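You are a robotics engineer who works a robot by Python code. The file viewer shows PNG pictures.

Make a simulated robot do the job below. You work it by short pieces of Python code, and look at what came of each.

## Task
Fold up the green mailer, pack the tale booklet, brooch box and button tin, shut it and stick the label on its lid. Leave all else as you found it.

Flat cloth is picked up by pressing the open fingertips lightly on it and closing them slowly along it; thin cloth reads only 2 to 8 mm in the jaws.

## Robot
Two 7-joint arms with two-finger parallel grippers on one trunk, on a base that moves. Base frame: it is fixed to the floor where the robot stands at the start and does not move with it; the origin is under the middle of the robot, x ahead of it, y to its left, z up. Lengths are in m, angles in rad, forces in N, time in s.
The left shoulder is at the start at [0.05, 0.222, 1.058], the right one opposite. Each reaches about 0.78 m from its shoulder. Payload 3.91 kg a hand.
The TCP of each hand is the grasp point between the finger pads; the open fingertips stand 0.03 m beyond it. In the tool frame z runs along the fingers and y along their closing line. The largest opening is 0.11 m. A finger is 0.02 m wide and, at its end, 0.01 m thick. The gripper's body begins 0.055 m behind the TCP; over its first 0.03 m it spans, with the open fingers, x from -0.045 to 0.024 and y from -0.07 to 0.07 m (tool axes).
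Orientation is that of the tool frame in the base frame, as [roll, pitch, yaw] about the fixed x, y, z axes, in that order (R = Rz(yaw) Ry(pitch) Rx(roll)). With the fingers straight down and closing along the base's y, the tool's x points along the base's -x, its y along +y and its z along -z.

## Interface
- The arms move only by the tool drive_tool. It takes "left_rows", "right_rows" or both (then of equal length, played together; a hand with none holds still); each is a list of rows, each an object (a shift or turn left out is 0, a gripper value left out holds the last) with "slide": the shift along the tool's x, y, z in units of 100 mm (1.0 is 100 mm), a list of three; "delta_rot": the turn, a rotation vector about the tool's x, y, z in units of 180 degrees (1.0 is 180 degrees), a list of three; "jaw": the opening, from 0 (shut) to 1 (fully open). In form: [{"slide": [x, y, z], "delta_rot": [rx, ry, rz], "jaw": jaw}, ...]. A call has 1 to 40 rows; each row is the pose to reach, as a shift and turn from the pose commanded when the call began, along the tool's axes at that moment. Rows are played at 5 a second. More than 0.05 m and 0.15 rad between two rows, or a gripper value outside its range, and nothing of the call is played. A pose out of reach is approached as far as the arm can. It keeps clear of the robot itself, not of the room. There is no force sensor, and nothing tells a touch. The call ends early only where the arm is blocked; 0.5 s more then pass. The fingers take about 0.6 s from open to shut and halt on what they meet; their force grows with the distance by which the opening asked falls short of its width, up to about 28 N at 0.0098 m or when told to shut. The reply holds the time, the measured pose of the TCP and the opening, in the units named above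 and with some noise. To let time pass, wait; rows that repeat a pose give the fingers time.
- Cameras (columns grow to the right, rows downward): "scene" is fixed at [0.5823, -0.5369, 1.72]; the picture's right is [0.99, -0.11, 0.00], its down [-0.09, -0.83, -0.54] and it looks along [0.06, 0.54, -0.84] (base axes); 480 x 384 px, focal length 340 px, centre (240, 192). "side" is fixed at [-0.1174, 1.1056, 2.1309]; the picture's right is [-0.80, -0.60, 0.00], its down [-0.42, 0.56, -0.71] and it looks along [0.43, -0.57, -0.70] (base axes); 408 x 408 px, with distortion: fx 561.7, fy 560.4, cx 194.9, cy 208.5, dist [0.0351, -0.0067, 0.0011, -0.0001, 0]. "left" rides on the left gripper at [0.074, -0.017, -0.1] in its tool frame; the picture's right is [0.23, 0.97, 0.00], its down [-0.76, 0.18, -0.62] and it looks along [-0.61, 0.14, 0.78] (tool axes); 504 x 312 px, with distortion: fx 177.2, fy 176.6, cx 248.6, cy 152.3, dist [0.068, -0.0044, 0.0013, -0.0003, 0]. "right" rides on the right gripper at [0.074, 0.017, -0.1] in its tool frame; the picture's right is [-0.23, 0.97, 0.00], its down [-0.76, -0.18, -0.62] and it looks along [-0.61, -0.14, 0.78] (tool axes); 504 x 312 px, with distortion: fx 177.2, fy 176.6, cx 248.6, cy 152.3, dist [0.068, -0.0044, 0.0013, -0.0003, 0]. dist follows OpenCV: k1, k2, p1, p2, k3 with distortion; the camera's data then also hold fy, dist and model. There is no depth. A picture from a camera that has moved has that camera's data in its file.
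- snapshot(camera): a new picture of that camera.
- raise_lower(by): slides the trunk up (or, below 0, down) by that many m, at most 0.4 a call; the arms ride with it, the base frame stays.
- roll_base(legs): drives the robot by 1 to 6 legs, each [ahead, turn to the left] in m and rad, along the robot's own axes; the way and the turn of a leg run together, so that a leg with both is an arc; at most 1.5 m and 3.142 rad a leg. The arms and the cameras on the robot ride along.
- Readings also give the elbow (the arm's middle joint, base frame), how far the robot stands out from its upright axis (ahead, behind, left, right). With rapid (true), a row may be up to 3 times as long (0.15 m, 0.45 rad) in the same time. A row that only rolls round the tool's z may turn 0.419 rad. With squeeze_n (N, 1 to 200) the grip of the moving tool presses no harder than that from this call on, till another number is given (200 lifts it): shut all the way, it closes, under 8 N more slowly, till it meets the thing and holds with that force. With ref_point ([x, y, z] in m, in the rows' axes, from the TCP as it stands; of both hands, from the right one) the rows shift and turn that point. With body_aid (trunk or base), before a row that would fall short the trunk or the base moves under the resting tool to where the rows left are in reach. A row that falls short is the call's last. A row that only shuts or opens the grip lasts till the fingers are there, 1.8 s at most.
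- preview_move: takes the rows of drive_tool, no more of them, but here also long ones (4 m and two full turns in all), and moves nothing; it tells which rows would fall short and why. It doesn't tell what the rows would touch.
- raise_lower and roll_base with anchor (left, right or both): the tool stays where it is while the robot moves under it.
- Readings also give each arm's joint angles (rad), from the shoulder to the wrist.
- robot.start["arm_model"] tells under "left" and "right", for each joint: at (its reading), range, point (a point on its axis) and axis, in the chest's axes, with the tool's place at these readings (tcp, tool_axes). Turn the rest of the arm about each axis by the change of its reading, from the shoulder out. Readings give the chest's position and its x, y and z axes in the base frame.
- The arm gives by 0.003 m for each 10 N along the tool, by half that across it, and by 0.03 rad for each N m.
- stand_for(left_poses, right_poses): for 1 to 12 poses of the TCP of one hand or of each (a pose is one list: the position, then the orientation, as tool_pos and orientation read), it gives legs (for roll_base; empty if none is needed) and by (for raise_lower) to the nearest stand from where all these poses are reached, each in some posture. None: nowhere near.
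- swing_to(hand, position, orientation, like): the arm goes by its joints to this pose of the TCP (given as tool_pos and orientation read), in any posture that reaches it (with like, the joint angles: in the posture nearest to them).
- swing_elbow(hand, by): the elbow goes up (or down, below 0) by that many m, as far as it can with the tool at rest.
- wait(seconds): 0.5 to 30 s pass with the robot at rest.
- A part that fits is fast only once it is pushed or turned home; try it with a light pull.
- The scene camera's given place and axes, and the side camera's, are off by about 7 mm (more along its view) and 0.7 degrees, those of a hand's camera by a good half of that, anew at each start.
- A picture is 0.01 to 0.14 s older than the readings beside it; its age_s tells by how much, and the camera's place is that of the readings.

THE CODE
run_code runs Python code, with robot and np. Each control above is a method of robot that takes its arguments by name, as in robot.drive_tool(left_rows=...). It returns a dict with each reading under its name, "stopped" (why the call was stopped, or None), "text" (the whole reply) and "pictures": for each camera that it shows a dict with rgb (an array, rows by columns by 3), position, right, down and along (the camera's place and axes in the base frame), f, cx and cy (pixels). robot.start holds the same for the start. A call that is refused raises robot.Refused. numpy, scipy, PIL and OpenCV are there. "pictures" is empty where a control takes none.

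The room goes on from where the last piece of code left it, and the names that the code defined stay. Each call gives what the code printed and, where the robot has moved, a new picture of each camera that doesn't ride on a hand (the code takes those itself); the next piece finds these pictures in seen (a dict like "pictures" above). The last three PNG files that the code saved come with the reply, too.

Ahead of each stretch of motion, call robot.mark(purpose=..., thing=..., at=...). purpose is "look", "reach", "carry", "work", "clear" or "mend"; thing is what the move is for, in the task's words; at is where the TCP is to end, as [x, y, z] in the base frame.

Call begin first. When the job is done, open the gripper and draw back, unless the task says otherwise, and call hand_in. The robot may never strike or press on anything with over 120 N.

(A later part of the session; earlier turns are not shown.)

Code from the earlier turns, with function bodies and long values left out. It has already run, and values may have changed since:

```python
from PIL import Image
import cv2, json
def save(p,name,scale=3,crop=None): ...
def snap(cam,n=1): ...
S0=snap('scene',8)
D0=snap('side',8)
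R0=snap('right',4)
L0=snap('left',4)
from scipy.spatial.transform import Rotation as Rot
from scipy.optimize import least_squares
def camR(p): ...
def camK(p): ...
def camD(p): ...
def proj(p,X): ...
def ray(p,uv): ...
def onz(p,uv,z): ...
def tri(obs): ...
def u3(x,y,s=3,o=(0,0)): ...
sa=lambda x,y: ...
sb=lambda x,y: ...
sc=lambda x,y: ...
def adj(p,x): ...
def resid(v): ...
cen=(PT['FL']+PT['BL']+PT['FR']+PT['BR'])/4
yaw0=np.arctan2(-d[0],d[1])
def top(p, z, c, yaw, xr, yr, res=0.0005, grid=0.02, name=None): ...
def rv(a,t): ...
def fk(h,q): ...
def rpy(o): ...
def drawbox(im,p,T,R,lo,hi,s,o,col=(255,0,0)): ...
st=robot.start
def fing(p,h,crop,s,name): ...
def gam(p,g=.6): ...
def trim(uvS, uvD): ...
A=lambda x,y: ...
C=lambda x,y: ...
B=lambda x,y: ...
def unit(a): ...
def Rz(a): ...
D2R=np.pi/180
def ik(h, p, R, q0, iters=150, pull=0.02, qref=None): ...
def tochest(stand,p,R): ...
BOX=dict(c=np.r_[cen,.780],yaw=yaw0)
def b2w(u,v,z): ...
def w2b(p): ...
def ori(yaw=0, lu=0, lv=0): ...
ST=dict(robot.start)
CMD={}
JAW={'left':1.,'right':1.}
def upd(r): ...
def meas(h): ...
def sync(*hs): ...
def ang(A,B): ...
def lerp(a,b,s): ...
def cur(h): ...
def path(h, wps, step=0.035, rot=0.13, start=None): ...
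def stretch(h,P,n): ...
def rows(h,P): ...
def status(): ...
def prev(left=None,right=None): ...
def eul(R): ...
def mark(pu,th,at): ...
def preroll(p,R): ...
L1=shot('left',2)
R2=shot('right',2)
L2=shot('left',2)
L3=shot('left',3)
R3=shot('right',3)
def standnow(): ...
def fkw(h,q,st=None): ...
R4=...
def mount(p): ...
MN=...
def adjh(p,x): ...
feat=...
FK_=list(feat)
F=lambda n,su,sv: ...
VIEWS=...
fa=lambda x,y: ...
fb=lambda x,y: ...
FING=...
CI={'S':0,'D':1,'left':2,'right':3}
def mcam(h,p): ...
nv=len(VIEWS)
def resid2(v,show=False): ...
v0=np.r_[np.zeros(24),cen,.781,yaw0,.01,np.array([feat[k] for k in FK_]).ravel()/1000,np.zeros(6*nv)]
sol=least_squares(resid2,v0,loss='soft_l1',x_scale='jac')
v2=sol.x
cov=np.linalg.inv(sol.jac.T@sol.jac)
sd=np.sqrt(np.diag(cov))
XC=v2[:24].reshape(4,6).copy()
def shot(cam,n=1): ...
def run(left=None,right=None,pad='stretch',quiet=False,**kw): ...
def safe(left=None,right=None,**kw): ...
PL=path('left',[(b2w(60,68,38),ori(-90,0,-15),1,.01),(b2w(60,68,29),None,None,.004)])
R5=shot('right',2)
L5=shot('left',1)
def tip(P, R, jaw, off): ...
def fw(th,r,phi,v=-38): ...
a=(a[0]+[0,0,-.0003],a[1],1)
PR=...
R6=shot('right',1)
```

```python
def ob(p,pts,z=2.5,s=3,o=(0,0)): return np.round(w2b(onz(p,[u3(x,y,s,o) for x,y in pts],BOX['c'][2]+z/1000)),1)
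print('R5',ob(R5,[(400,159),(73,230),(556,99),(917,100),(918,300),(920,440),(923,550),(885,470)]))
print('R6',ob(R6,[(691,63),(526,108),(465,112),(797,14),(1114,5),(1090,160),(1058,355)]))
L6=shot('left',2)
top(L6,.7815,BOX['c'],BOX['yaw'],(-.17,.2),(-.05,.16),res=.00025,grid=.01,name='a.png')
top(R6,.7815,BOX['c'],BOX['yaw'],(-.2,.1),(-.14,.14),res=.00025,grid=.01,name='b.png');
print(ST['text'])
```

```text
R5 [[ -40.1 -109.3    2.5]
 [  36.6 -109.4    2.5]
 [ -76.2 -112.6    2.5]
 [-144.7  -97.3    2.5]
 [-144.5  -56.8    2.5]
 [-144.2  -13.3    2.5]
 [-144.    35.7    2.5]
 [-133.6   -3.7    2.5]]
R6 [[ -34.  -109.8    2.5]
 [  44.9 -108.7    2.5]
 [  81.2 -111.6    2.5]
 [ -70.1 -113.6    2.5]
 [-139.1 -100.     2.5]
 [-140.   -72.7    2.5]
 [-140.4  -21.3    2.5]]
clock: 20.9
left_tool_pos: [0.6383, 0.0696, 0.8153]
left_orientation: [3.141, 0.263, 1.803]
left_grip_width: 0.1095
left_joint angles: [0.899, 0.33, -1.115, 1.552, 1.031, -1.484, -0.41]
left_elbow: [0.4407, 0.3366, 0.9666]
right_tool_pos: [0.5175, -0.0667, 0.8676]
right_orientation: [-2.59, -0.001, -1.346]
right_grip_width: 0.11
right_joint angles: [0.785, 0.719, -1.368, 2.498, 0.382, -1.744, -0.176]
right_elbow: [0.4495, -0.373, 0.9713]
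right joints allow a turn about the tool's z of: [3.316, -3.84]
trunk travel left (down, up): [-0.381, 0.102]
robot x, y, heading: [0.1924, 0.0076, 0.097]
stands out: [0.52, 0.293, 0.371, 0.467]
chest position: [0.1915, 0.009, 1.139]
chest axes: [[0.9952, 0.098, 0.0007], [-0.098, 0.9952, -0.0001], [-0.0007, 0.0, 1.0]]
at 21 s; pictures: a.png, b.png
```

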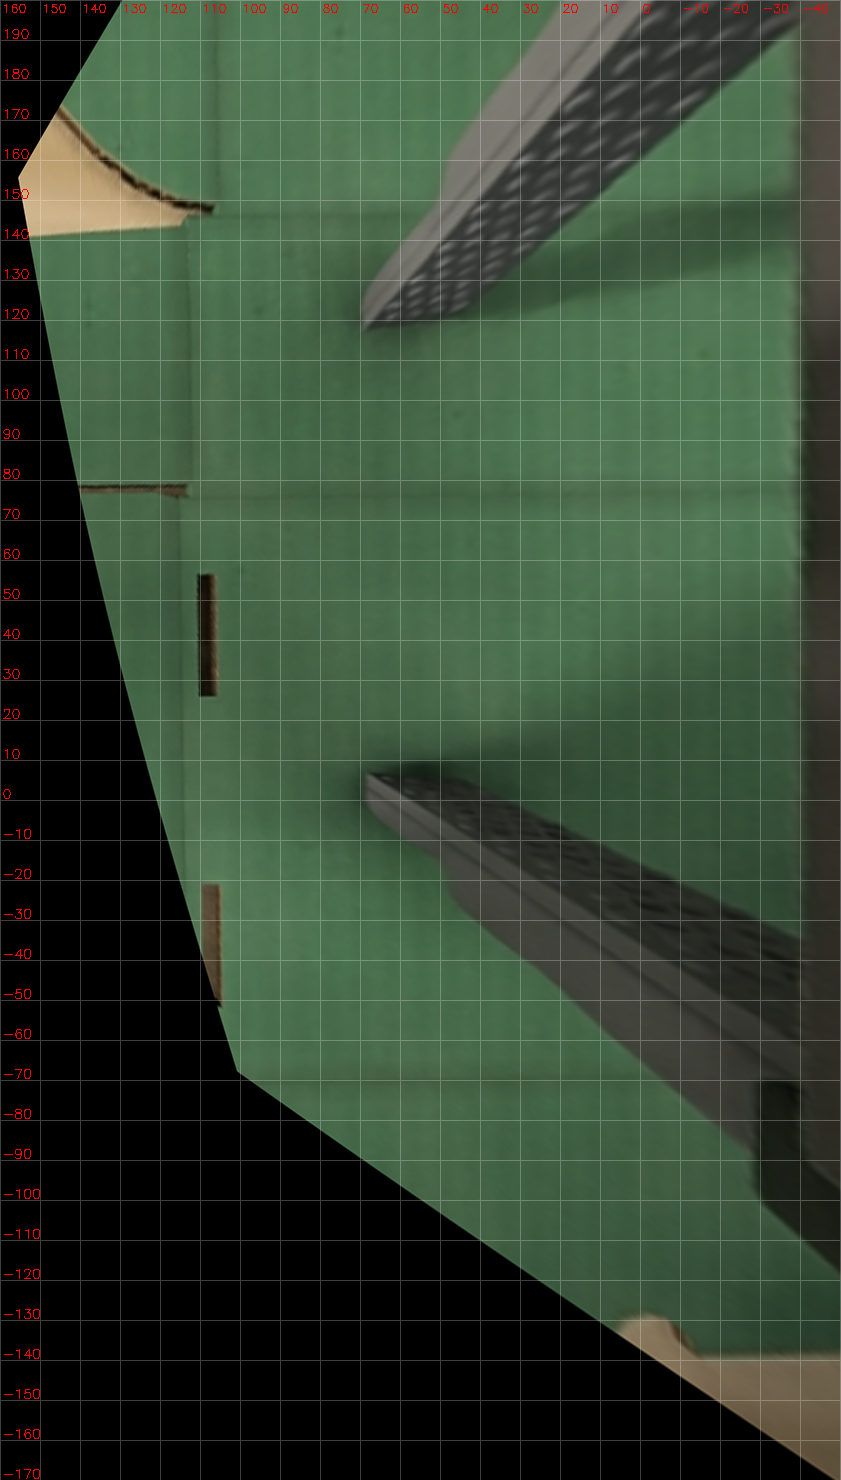

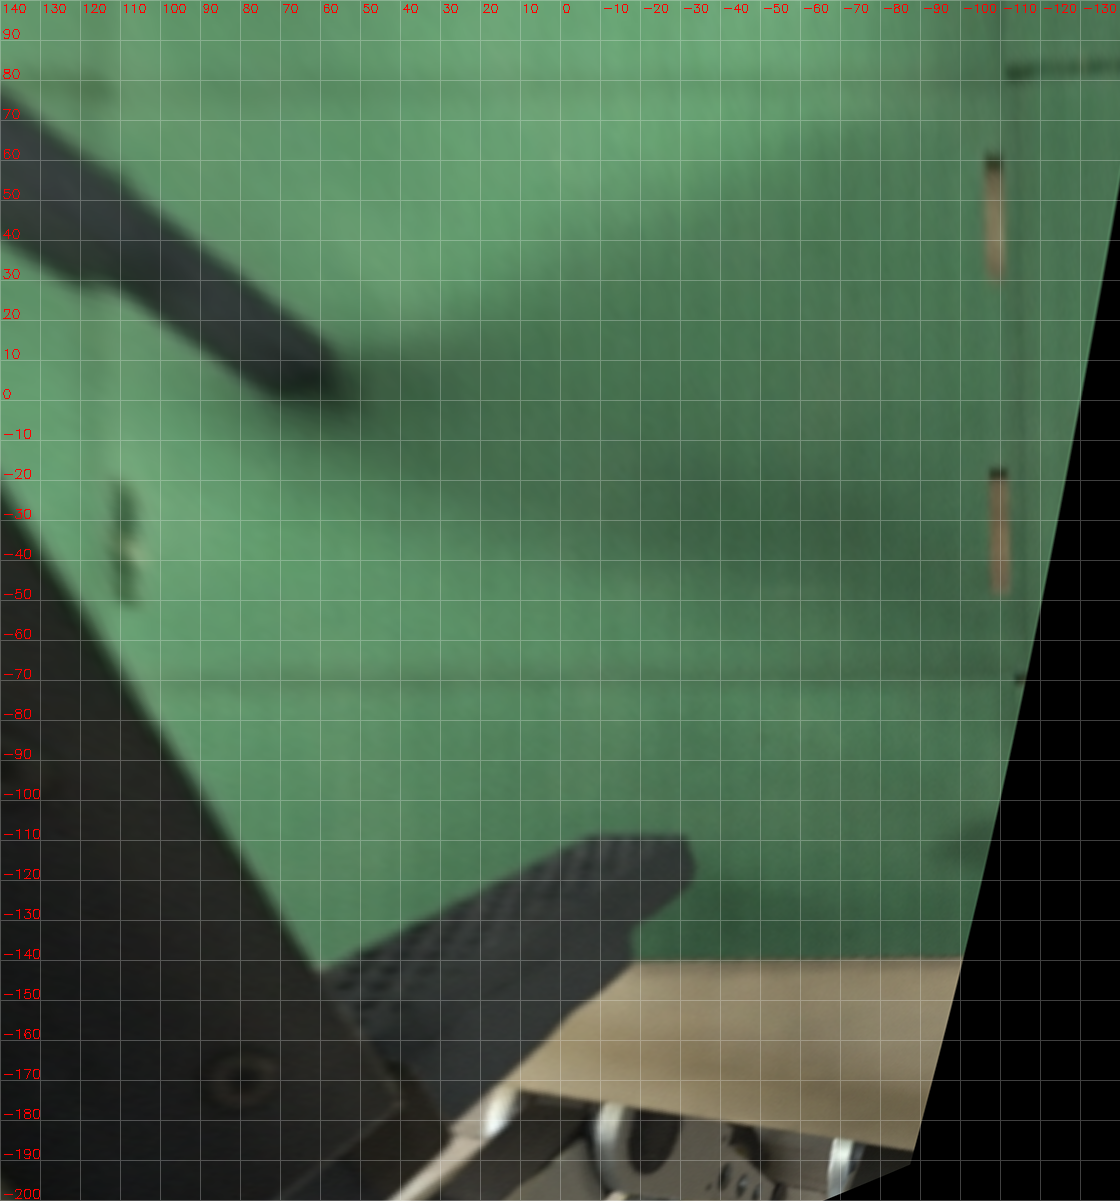

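```python
def shift(du,dv,dyaw):
    BOX['c']=b2w(du,dv,0); BOX['yaw']+=dyaw*D2R
shift(3.9,-.4,.82)
Rr=ori(90,2.5)
a=tip((-148,-38,-.5),Rr,1,(0,55,30))
mark('mend','green mailer front wall',a[0])
safe(None,path('right',[(a[0]+[0,0,.012],Rr,1,.02),a+(.004,)]))
mark('work','green mailer front wall',a[0]+[0,0,.008])
run(None,[(a[0],Rr,.6)],squeeze_n=3)
R7=shot('right',1); save(R7,'a.png',3)
```

```text
left box [59.  67.5 36.3] err [ 2.  -0.1  7.3] rot [-0.2 -0.   0.4] w 0.1095 q [ 0.9   0.33 -1.12  1.55  1.03 -1.48 -0.41]
right box [-95.8 -37.9  33.5] err [-1.4  0.1  1.6] rot [0.1 0.2 0.2] w 0.11 q [ 0.78  0.65 -1.25  2.17  0.92 -1.72 -0.36]
t 22.5 base [0.1924, 0.0076, 0.097] chest [0.1913, 0.009, 1.1392]
left box [58.9 67.5 36.3] err [ 1.9 -0.1  7.3] rot [-0.2 -0.   0.4] w 0.1095 q [ 0.9   0.33 -1.12  1.55  1.03 -1.48 -0.41]
right box [-96.4 -38.3  32.5] err [-2.  -0.3  0.6] rot [-0.1  1.   0.1] w 0.0993 q [ 0.79  0.65 -1.25  2.16  0.93 -1.72 -0.36]
t 27.7 base [0.1924, 0.0076, 0.097] chest [0.1911, 0.009, 1.1391]
at 29 s; pictures: scene, side, a.png
```

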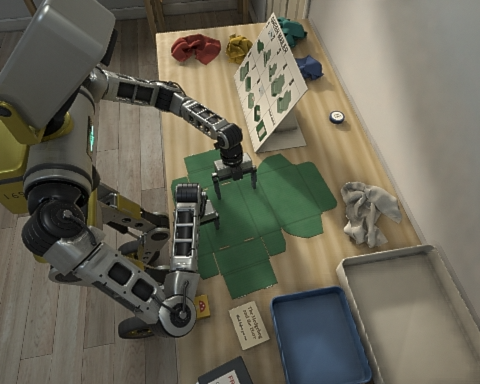

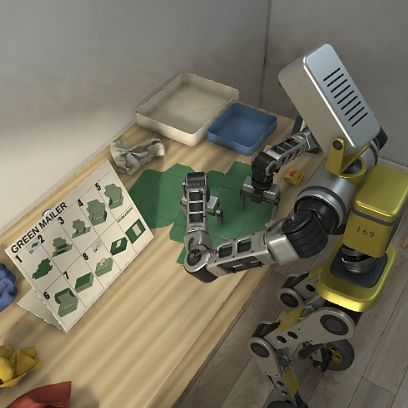

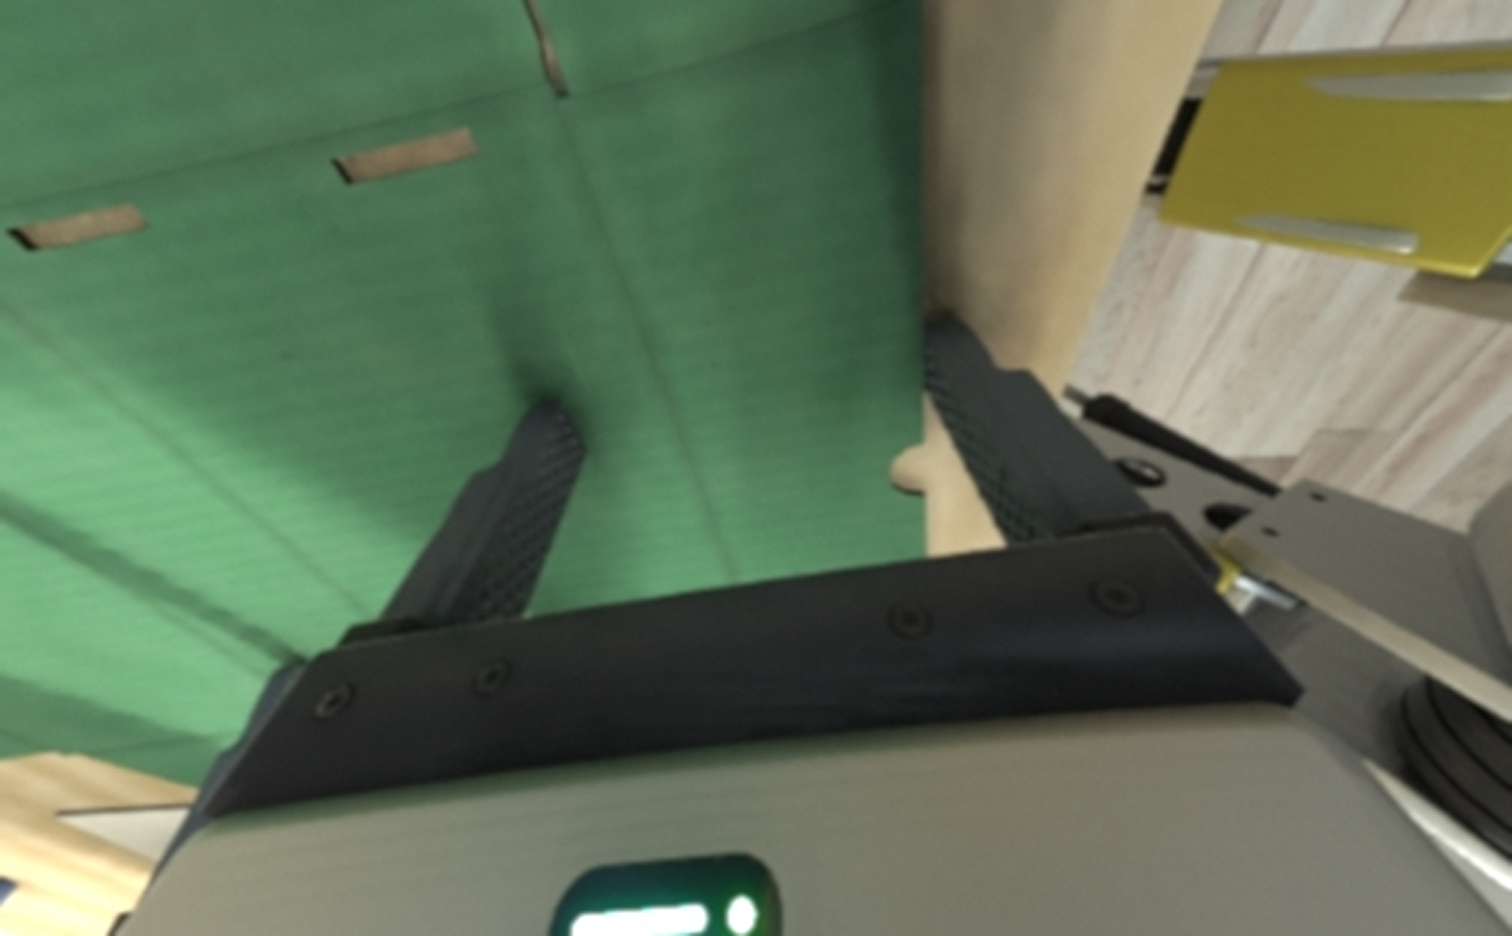

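```python
p0=CMD['right'][0]
run(None,[(p0+[0,0,z],Rr,.6) for z in(.002,.006,.011)])
R8=shot('right',1); save(R8,'a.png',3); L8=shot('left',1); save(L8,'b.png',8,(0,80,100,200))
```

```text
left box [59.  67.5 36.3] err [ 2.  -0.1  7.3] rot [-0.1 -0.   0.4] w 0.1095 q [ 0.9   0.33 -1.12  1.55  1.03 -1.48 -0.41]
right box [-95.2 -38.2  43.2] err [-0.9 -0.2  0.3] rot [0.1 0.2 0.1] w 0.0845 q [ 0.8   0.65 -1.24  2.18  0.94 -1.74 -0.35]
t 32.2 base [0.1924, 0.0076, 0.097] chest [0.1915, 0.009, 1.1391]
at 33 s; pictures: scene, side, a.png, b.png
```

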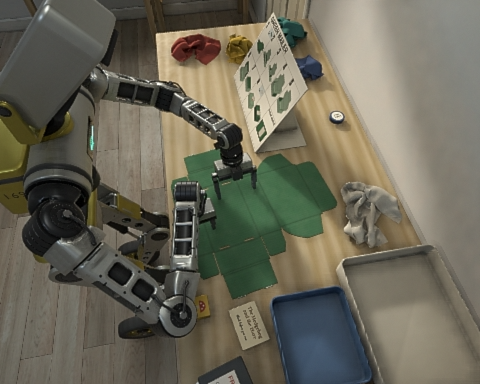

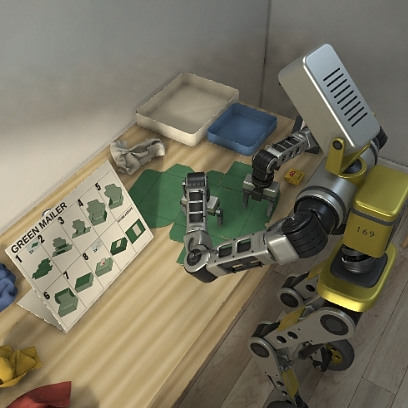

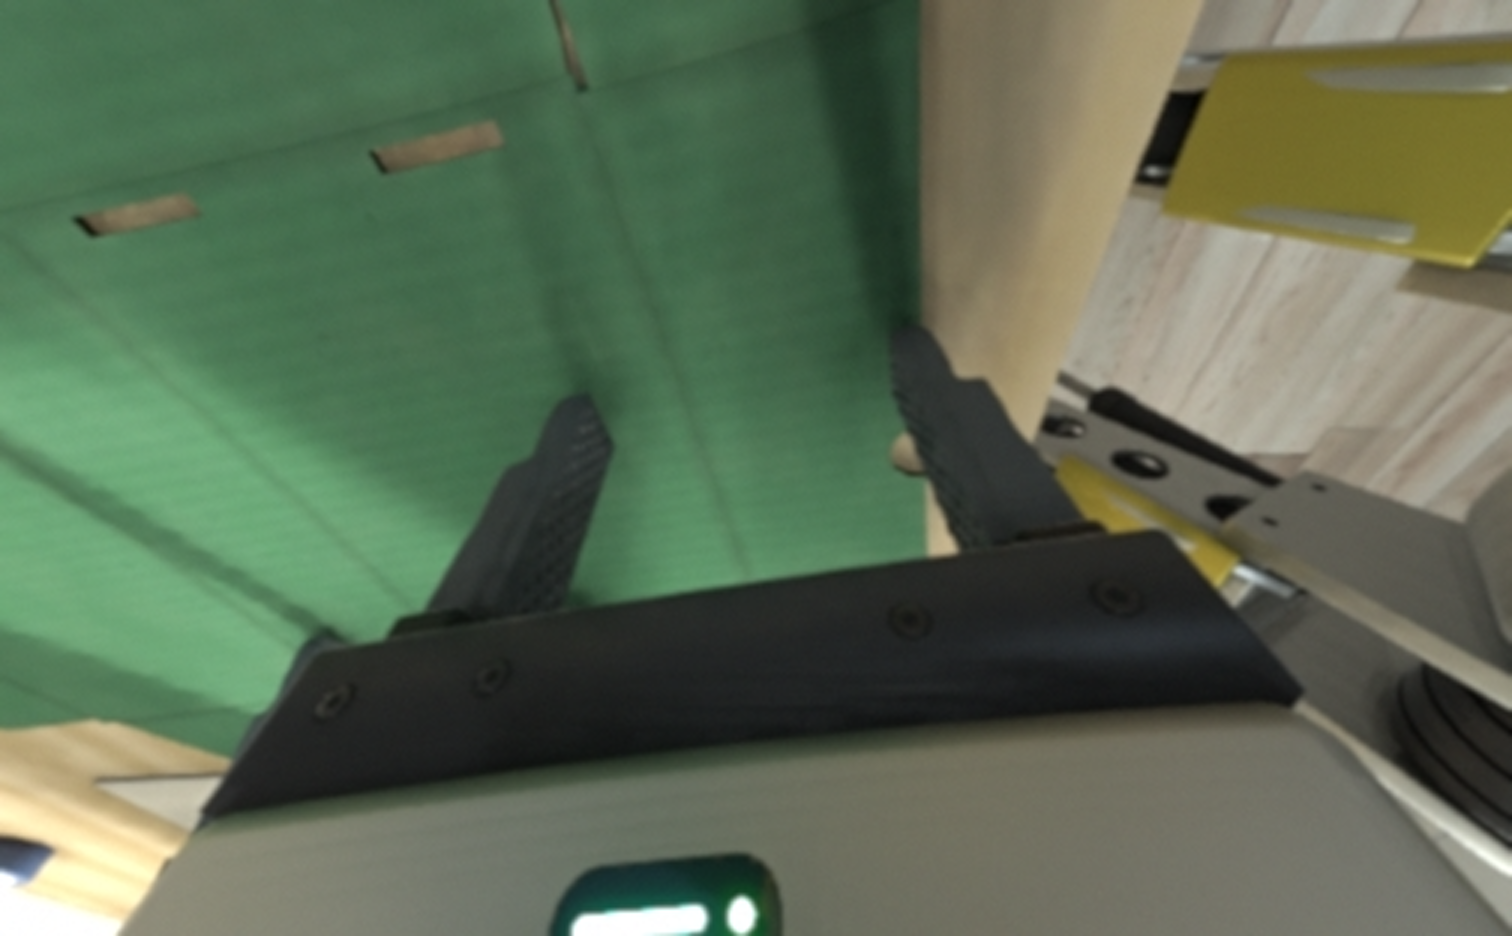

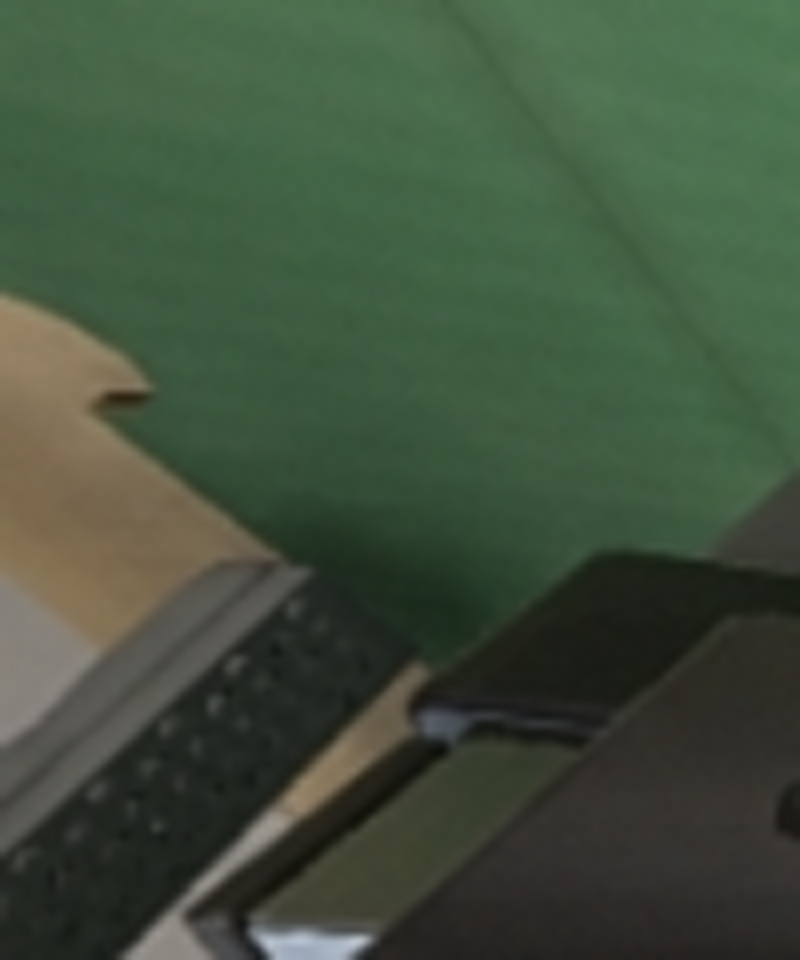

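```python
def err(h):
    p,R=meas(h); return np.round(w2b(p)-w2b(CMD[h][0]),1),np.round(Rot.from_matrix(R@CMD[h][1].T).as_rotvec()@Rz(BOX['yaw'])/D2R,2)
a=tip((-147,-38,-1),ori(90,3.5),1,(0,55,30))
mark('mend','green mailer front wall',a[0])
PR=[(a[0]+[0,0,.011],a[1],1)]*2+[(a[0]+[0,0,.004],a[1],1),a,tip((-143,-38,-1),ori(90,3.5),1,(0,55,30)),tip((-139.5,-38,-1),ori(90,3.5),1,(0,55,30))]
run(None,PR,squeeze_n=200)
mark('work','green mailer front wall',a[0]+[0,0,.02])
IM=[shot('right')]
for ths in[(2,4,7),(11,15),(20,25)]:
    run(None,[fw(t,66,3.5) for t in ths],quiet=True); print(ths,err('right'),err('left'),ST['right_grip_width'],ST['clock']); IM.append(shot('right'))
    if err('right')[1][1]<.55: break
Image.fromarray(np.vstack([cv2.resize(i['rgb'][:200,120:420],None,fx=3,fy=3,interpolation=cv2.INTER_CUBIC) for i in IM[:2]])).save('a.png')
if len(IM)>2: Image.fromarray(np.vstack([cv2.resize(i['rgb'][:200,120:420],None,fx=3,fy=3,interpolation=cv2.INTER_CUBIC) for i in IM[2:]])).save('b.png')
```

```text
left box [58.9 67.5 36.3] err [ 1.9 -0.1  7.3] rot [-0.2 -0.   0.4] w 0.1095 q [ 0.9   0.33 -1.12  1.55  1.03 -1.48 -0.41]
right box [-91.7 -37.8  30.5] err [-5.3  0.2 -1.8] rot [-0.2  1.7  0.2] w 0.11 q [ 0.79  0.64 -1.25  2.14  0.93 -1.72 -0.37]
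t 34.7 base [0.1923, 0.0076, 0.097] chest [0.1908, 0.0092, 1.138]
(2, 4, 7) (array([-4.7, -0.5, -3.3]), array([-0.46,  0.94,  0.19])) (array([ 2.2, -0.2,  7.3]), array([-0.07, -0.03,  0.42])) 0.11 35.7
(11, 15) (array([-3.2, -0.6, -2.3]), array([-0.52,  0.94,  0.31])) (array([ 2.4, -0.2,  7.4]), array([ 0.04, -0.25,  0.59])) 0.11 36.6
(20, 25) (array([-3.7, -1.1, -4.9]), array([-0.69,  1.12,  0.3 ])) (array([ 2. , -0.8,  7.5]), array([ 0.04, -0.2 ,  0.46])) 0.11 37.2
at 37 s; pictures: scene, side, a.png, b.png
```

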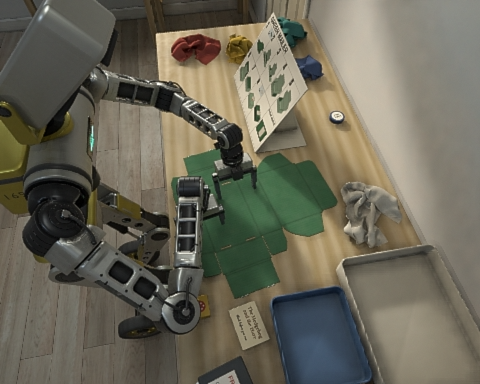

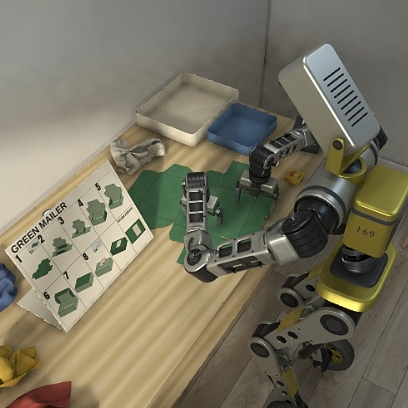

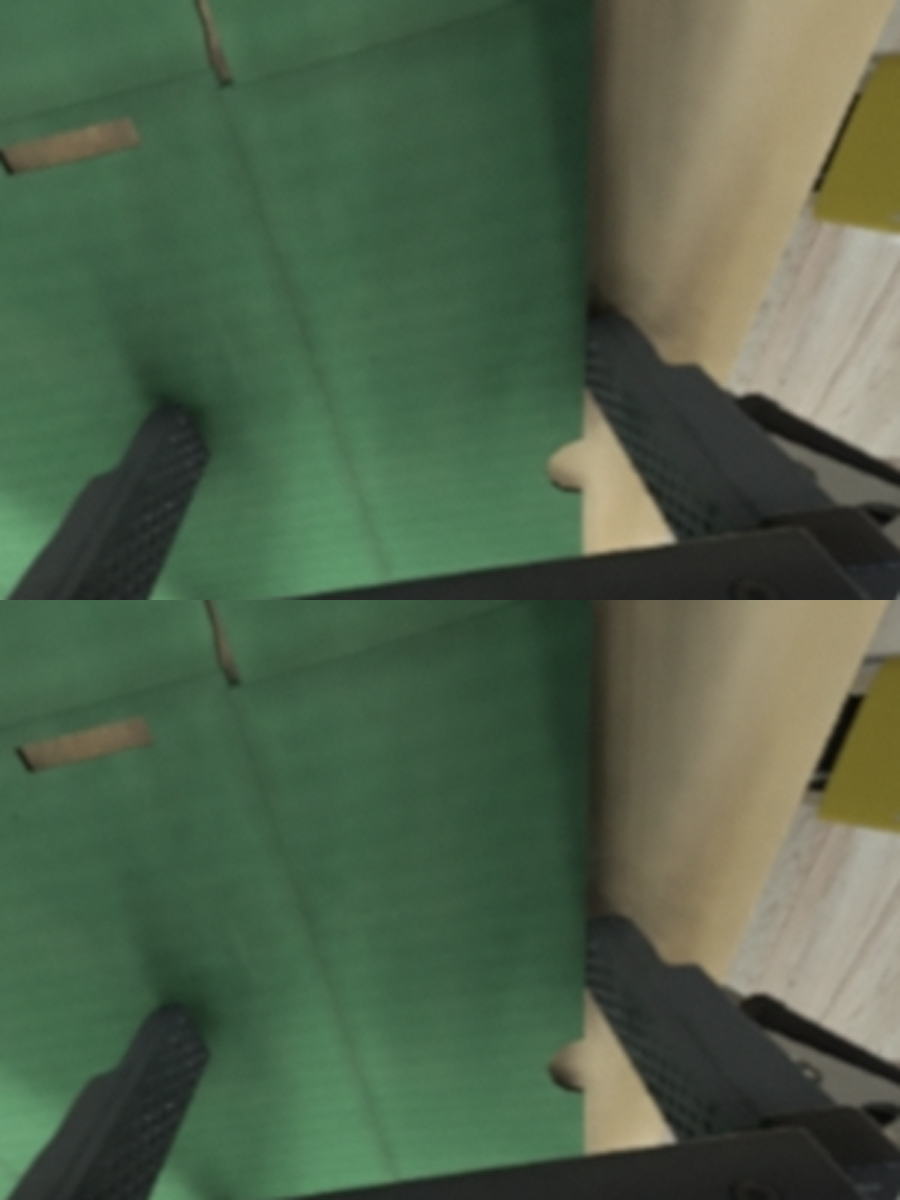

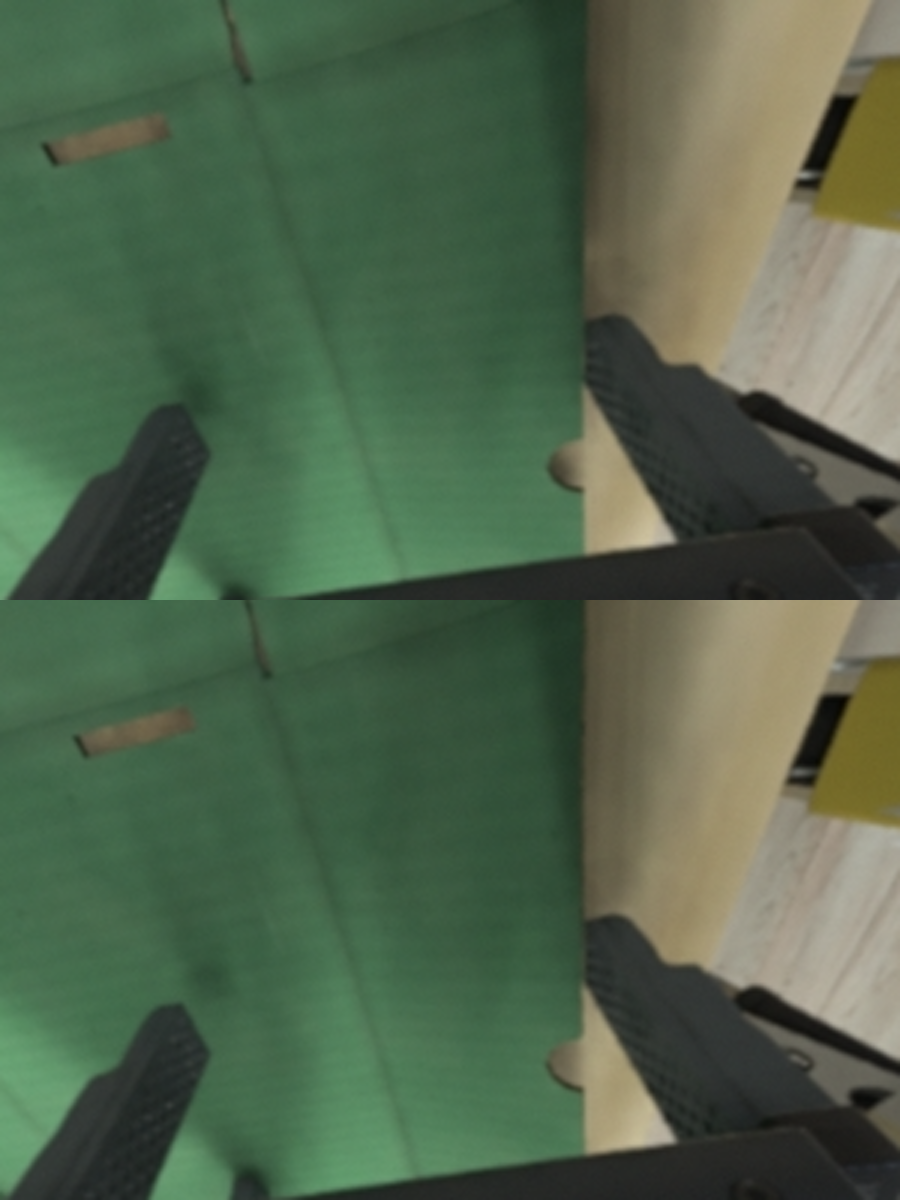

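```python
def campose(h,p=None):
    p=p or robot.snapshot(camera=h)['pictures'][h]
    R=camR(p).T@MN[h][1]; return p['position']-R@MN[h][0],R
for h in('left','right'):
    p,R=campose(h); print(h,np.round(w2b(p)-w2b(CMD[h][0]),1),np.round(Rot.from_matrix(R@CMD[h][1].T).as_rotvec()@Rz(BOX['yaw'])/D2R,2), np.round(w2b(p+R@[0,.055,.03]),1))
R9=shot('right',2); L9=shot('left',2); save(R9,'a.png',3); save(L9,'b.png',8,(0,40,130,200)); save(shot('scene',3),'c.png',8,(150,140,290,300))
print(snap('right')['age_s'])
```

```text
left [3.3 0.8 6.5] [ 0.05 -0.15  0.57] [115.4  60.4   6.7]
right [-2.3 -1.9 -3.3] [-0.75  1.01  0.38] [-136.9  -40.7   25.7]
0.028
at 37 s; pictures: a.png, b.png, c.png
```

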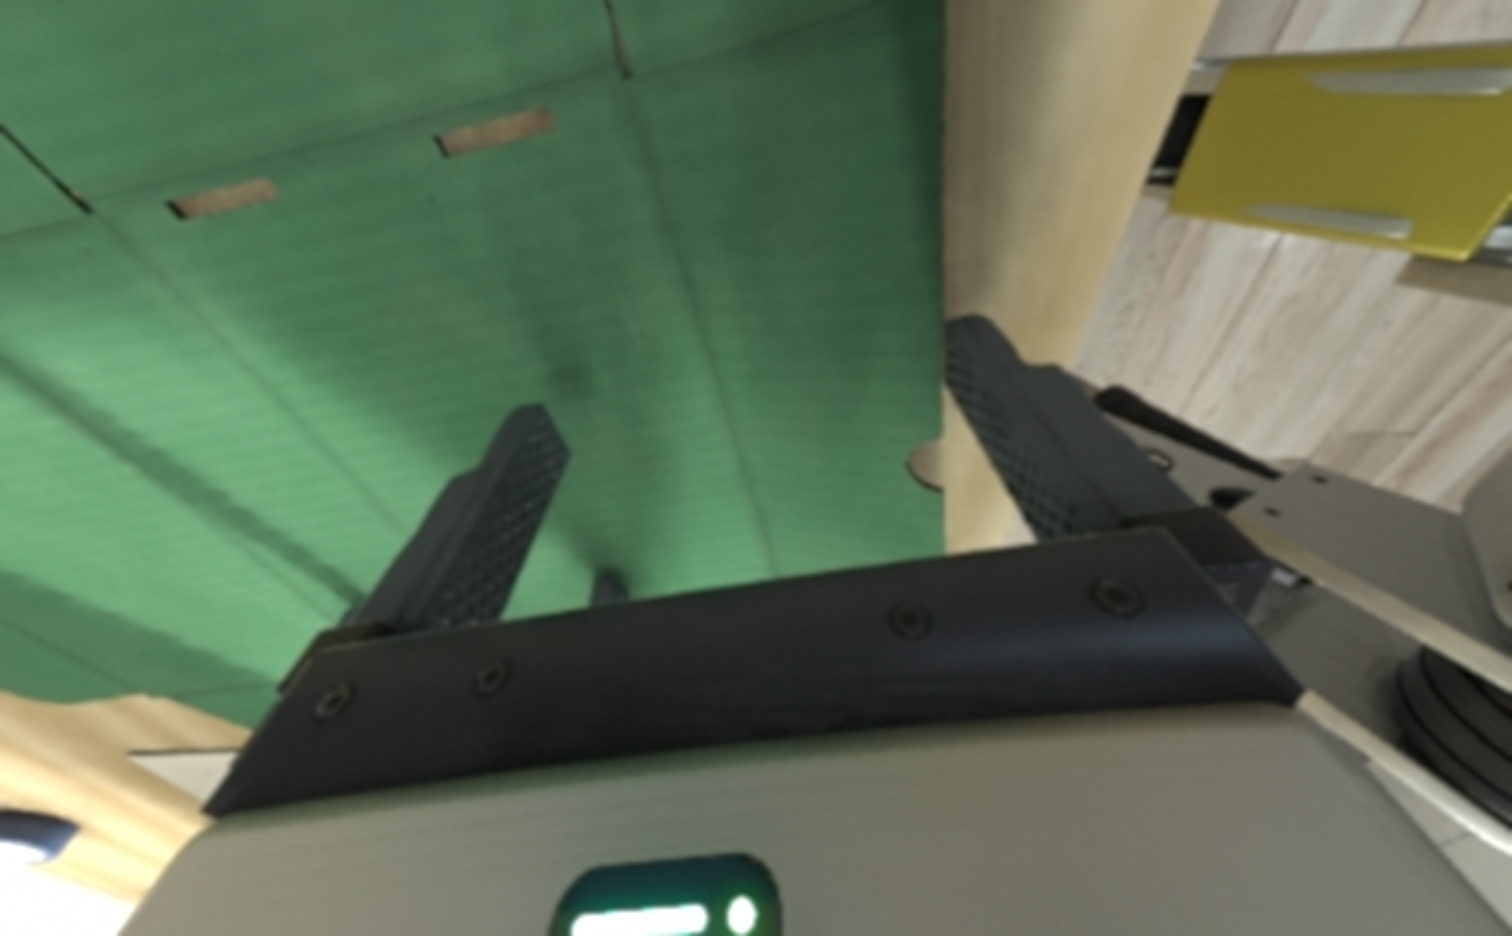

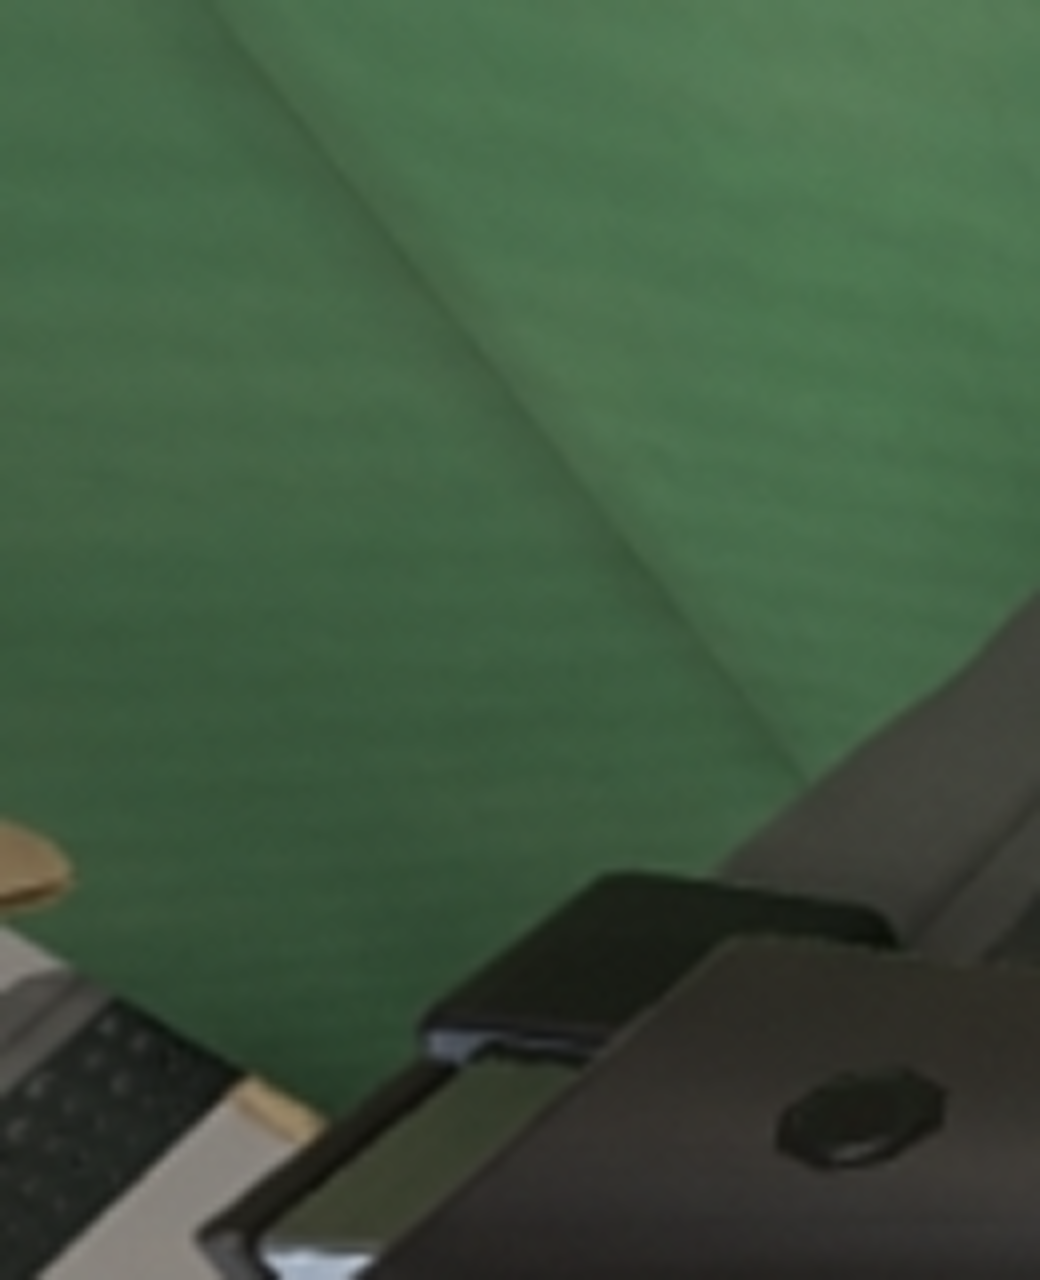

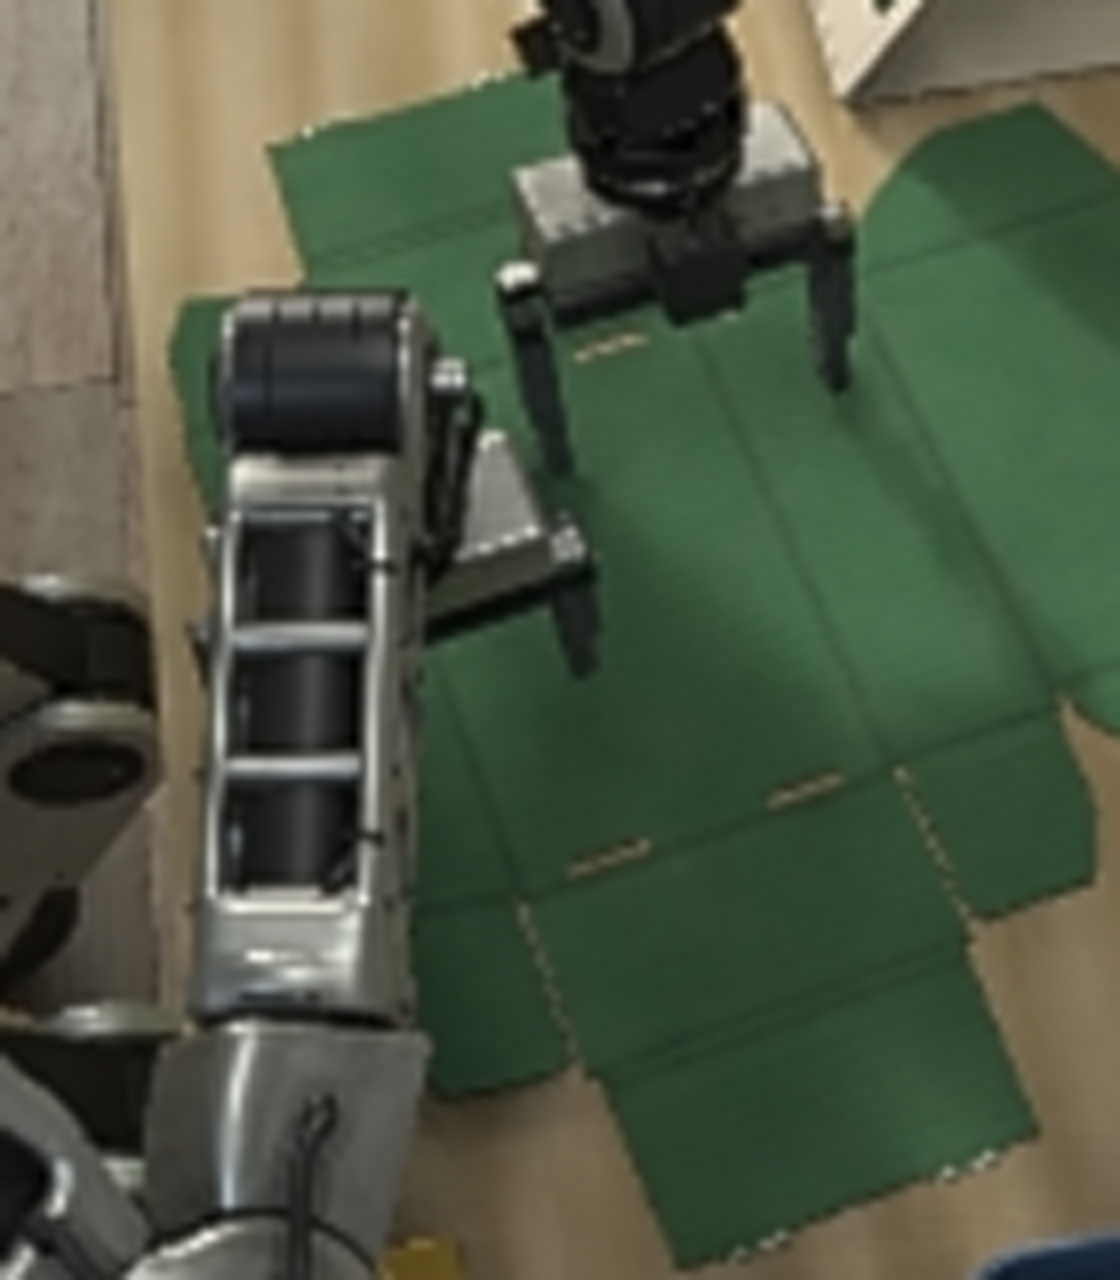

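```python
def strip(IM,name,crop=(120,0,420,200),s=2.4,cols=2):
    T=[cv2.resize(i['rgb'][crop[1]:crop[3],crop[0]:crop[2]],None,fx=s,fy=s,interpolation=cv2.INTER_CUBIC) for i in IM]
    while len(T)%cols: T.append(T[0]*0)
    Image.fromarray(np.vstack([np.hstack(T[i:i+cols]) for i in range(0,len(T),cols)])).save(name)
mark('work','green mailer front wall',fw(105,56,12)[0])
IM=[]
for seg in[[(30,65.5,3.5),(36,65,3.5),(42,65,3.5),(48,65,3.5)],[(56,64,4),(64,62,5),(72,60,6),(80,58,8)],[(89,57,10),(97,56,11),(105,56,12)]]:
    run(None,[fw(*x) for x in seg],quiet=True); print(seg[-1],err('right'),err('left'),ST['right_grip_width'],ST['clock']); IM.append(shot('right'))
    if err('right')[1][1]<.45: break
strip(IM,'a.png')
```

```text
(48, 65, 3.5) (array([-5. , -2.6, -2.8]), array([-0.58,  1.23,  0.3 ])) (array([ 1.9, -0.5,  7.4]), array([ 0.04, -0.09,  0.37])) 0.11 38.5
(80, 58, 8) (array([-3.1,  0.3, -0.2]), array([-0.06,  1.21,  0.19])) (array([ 2.1, -0.4,  7.4]), array([ 0.1 , -0.09,  0.37])) 0.11 39.7
(105, 56, 12) (array([-1.9, -0.4, -1.4]), array([0.06, 1.19, 0.08])) (array([ 2.1, -0.4,  7.4]), array([ 0.04, -0.09,  0.37])) 0.11 40.8
at 41 s; pictures: scene, side, a.png
```

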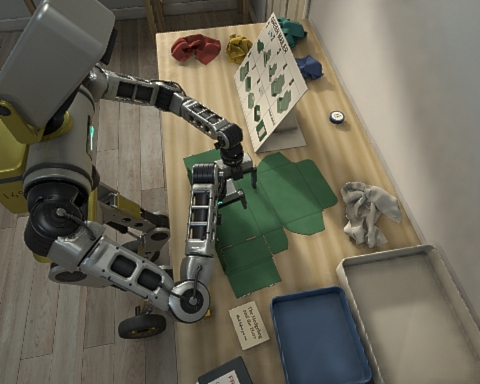

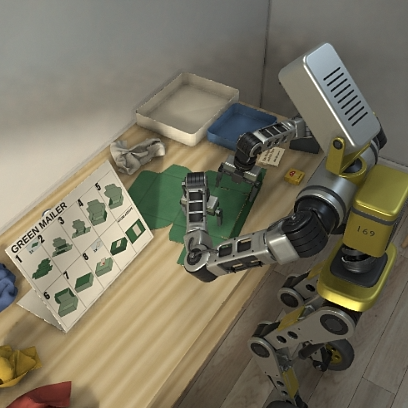

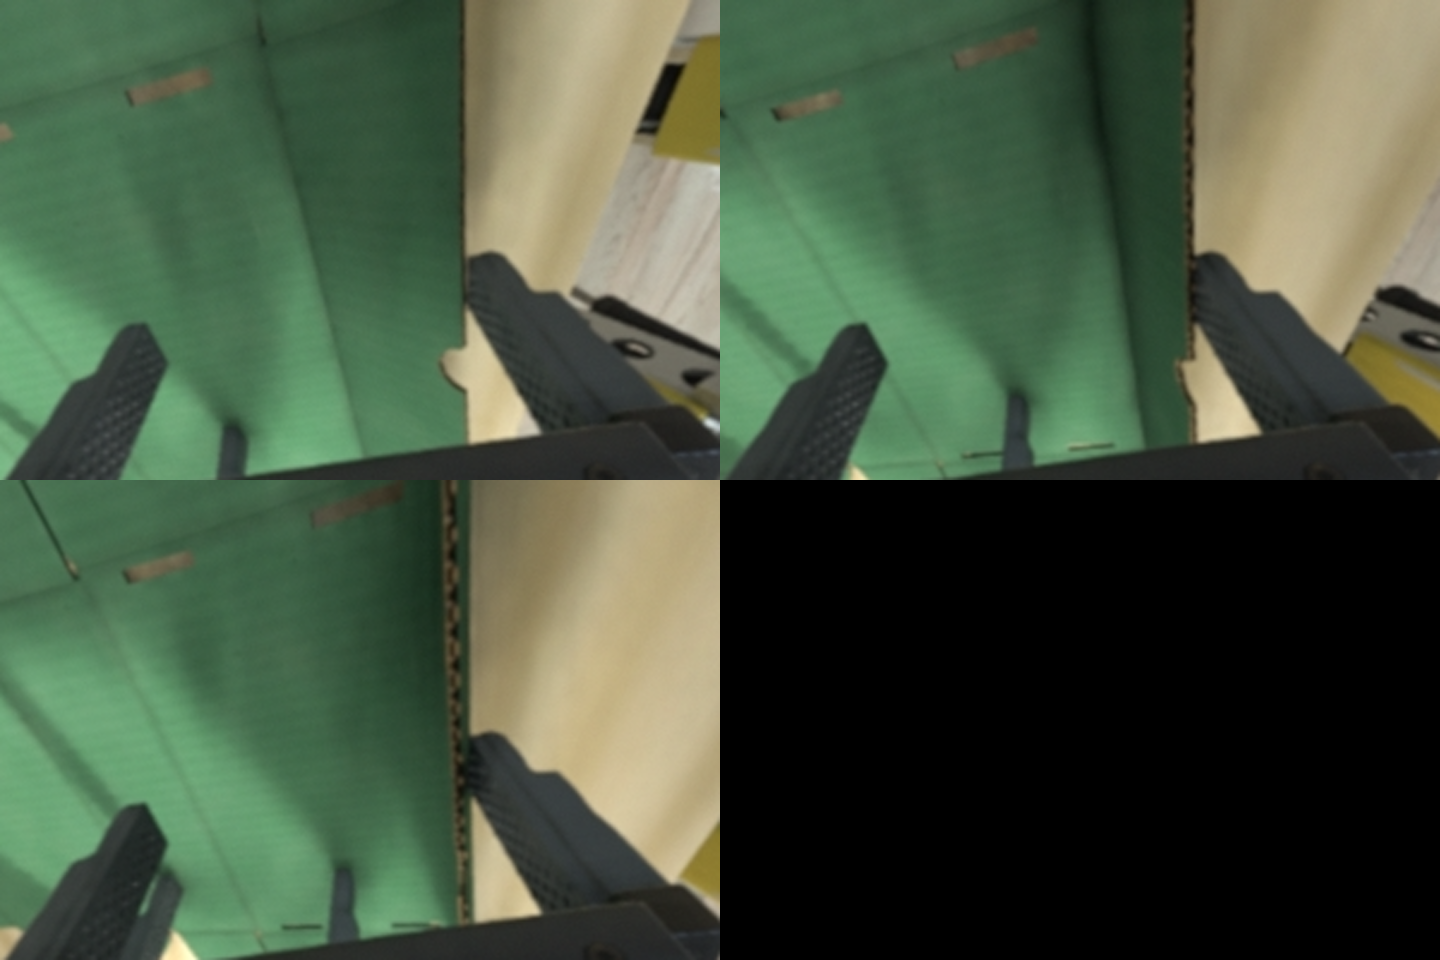

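```python
IM=[]
run(None,[fw(*x) for x in[(112,56,12),(119,56,12),(125,56,12)]],quiet=True); print(err('right'),err('left')); IM.append(shot('right'))
mark('clear','green mailer front wall',fw(62,62,8)[0])
run(None,[fw(*x) for x in[(115,57,12),(100,58,11),(85,59,10),(72,60,9),(62,62,8)]],quiet=True); print(err('right'),err('left')); IM.append(shot('right'))
strip(IM,'a.png'); save(IM[-1],'b.png',3)
```

```text
(array([-1.4,  0.1,  0.3]), array([-0.12,  1.25,  0.14])) (array([ 2.1, -0.4,  7.4]), array([ 0.04, -0.09,  0.37]))
(array([-1.6,  1.2, -1.7]), array([-0.06,  0.23, -0.03])) (array([ 2.1, -0.4,  7.4]), array([-0.07, -0.09,  0.37]))
at 43 s; pictures: scene, side, a.png, b.png
```

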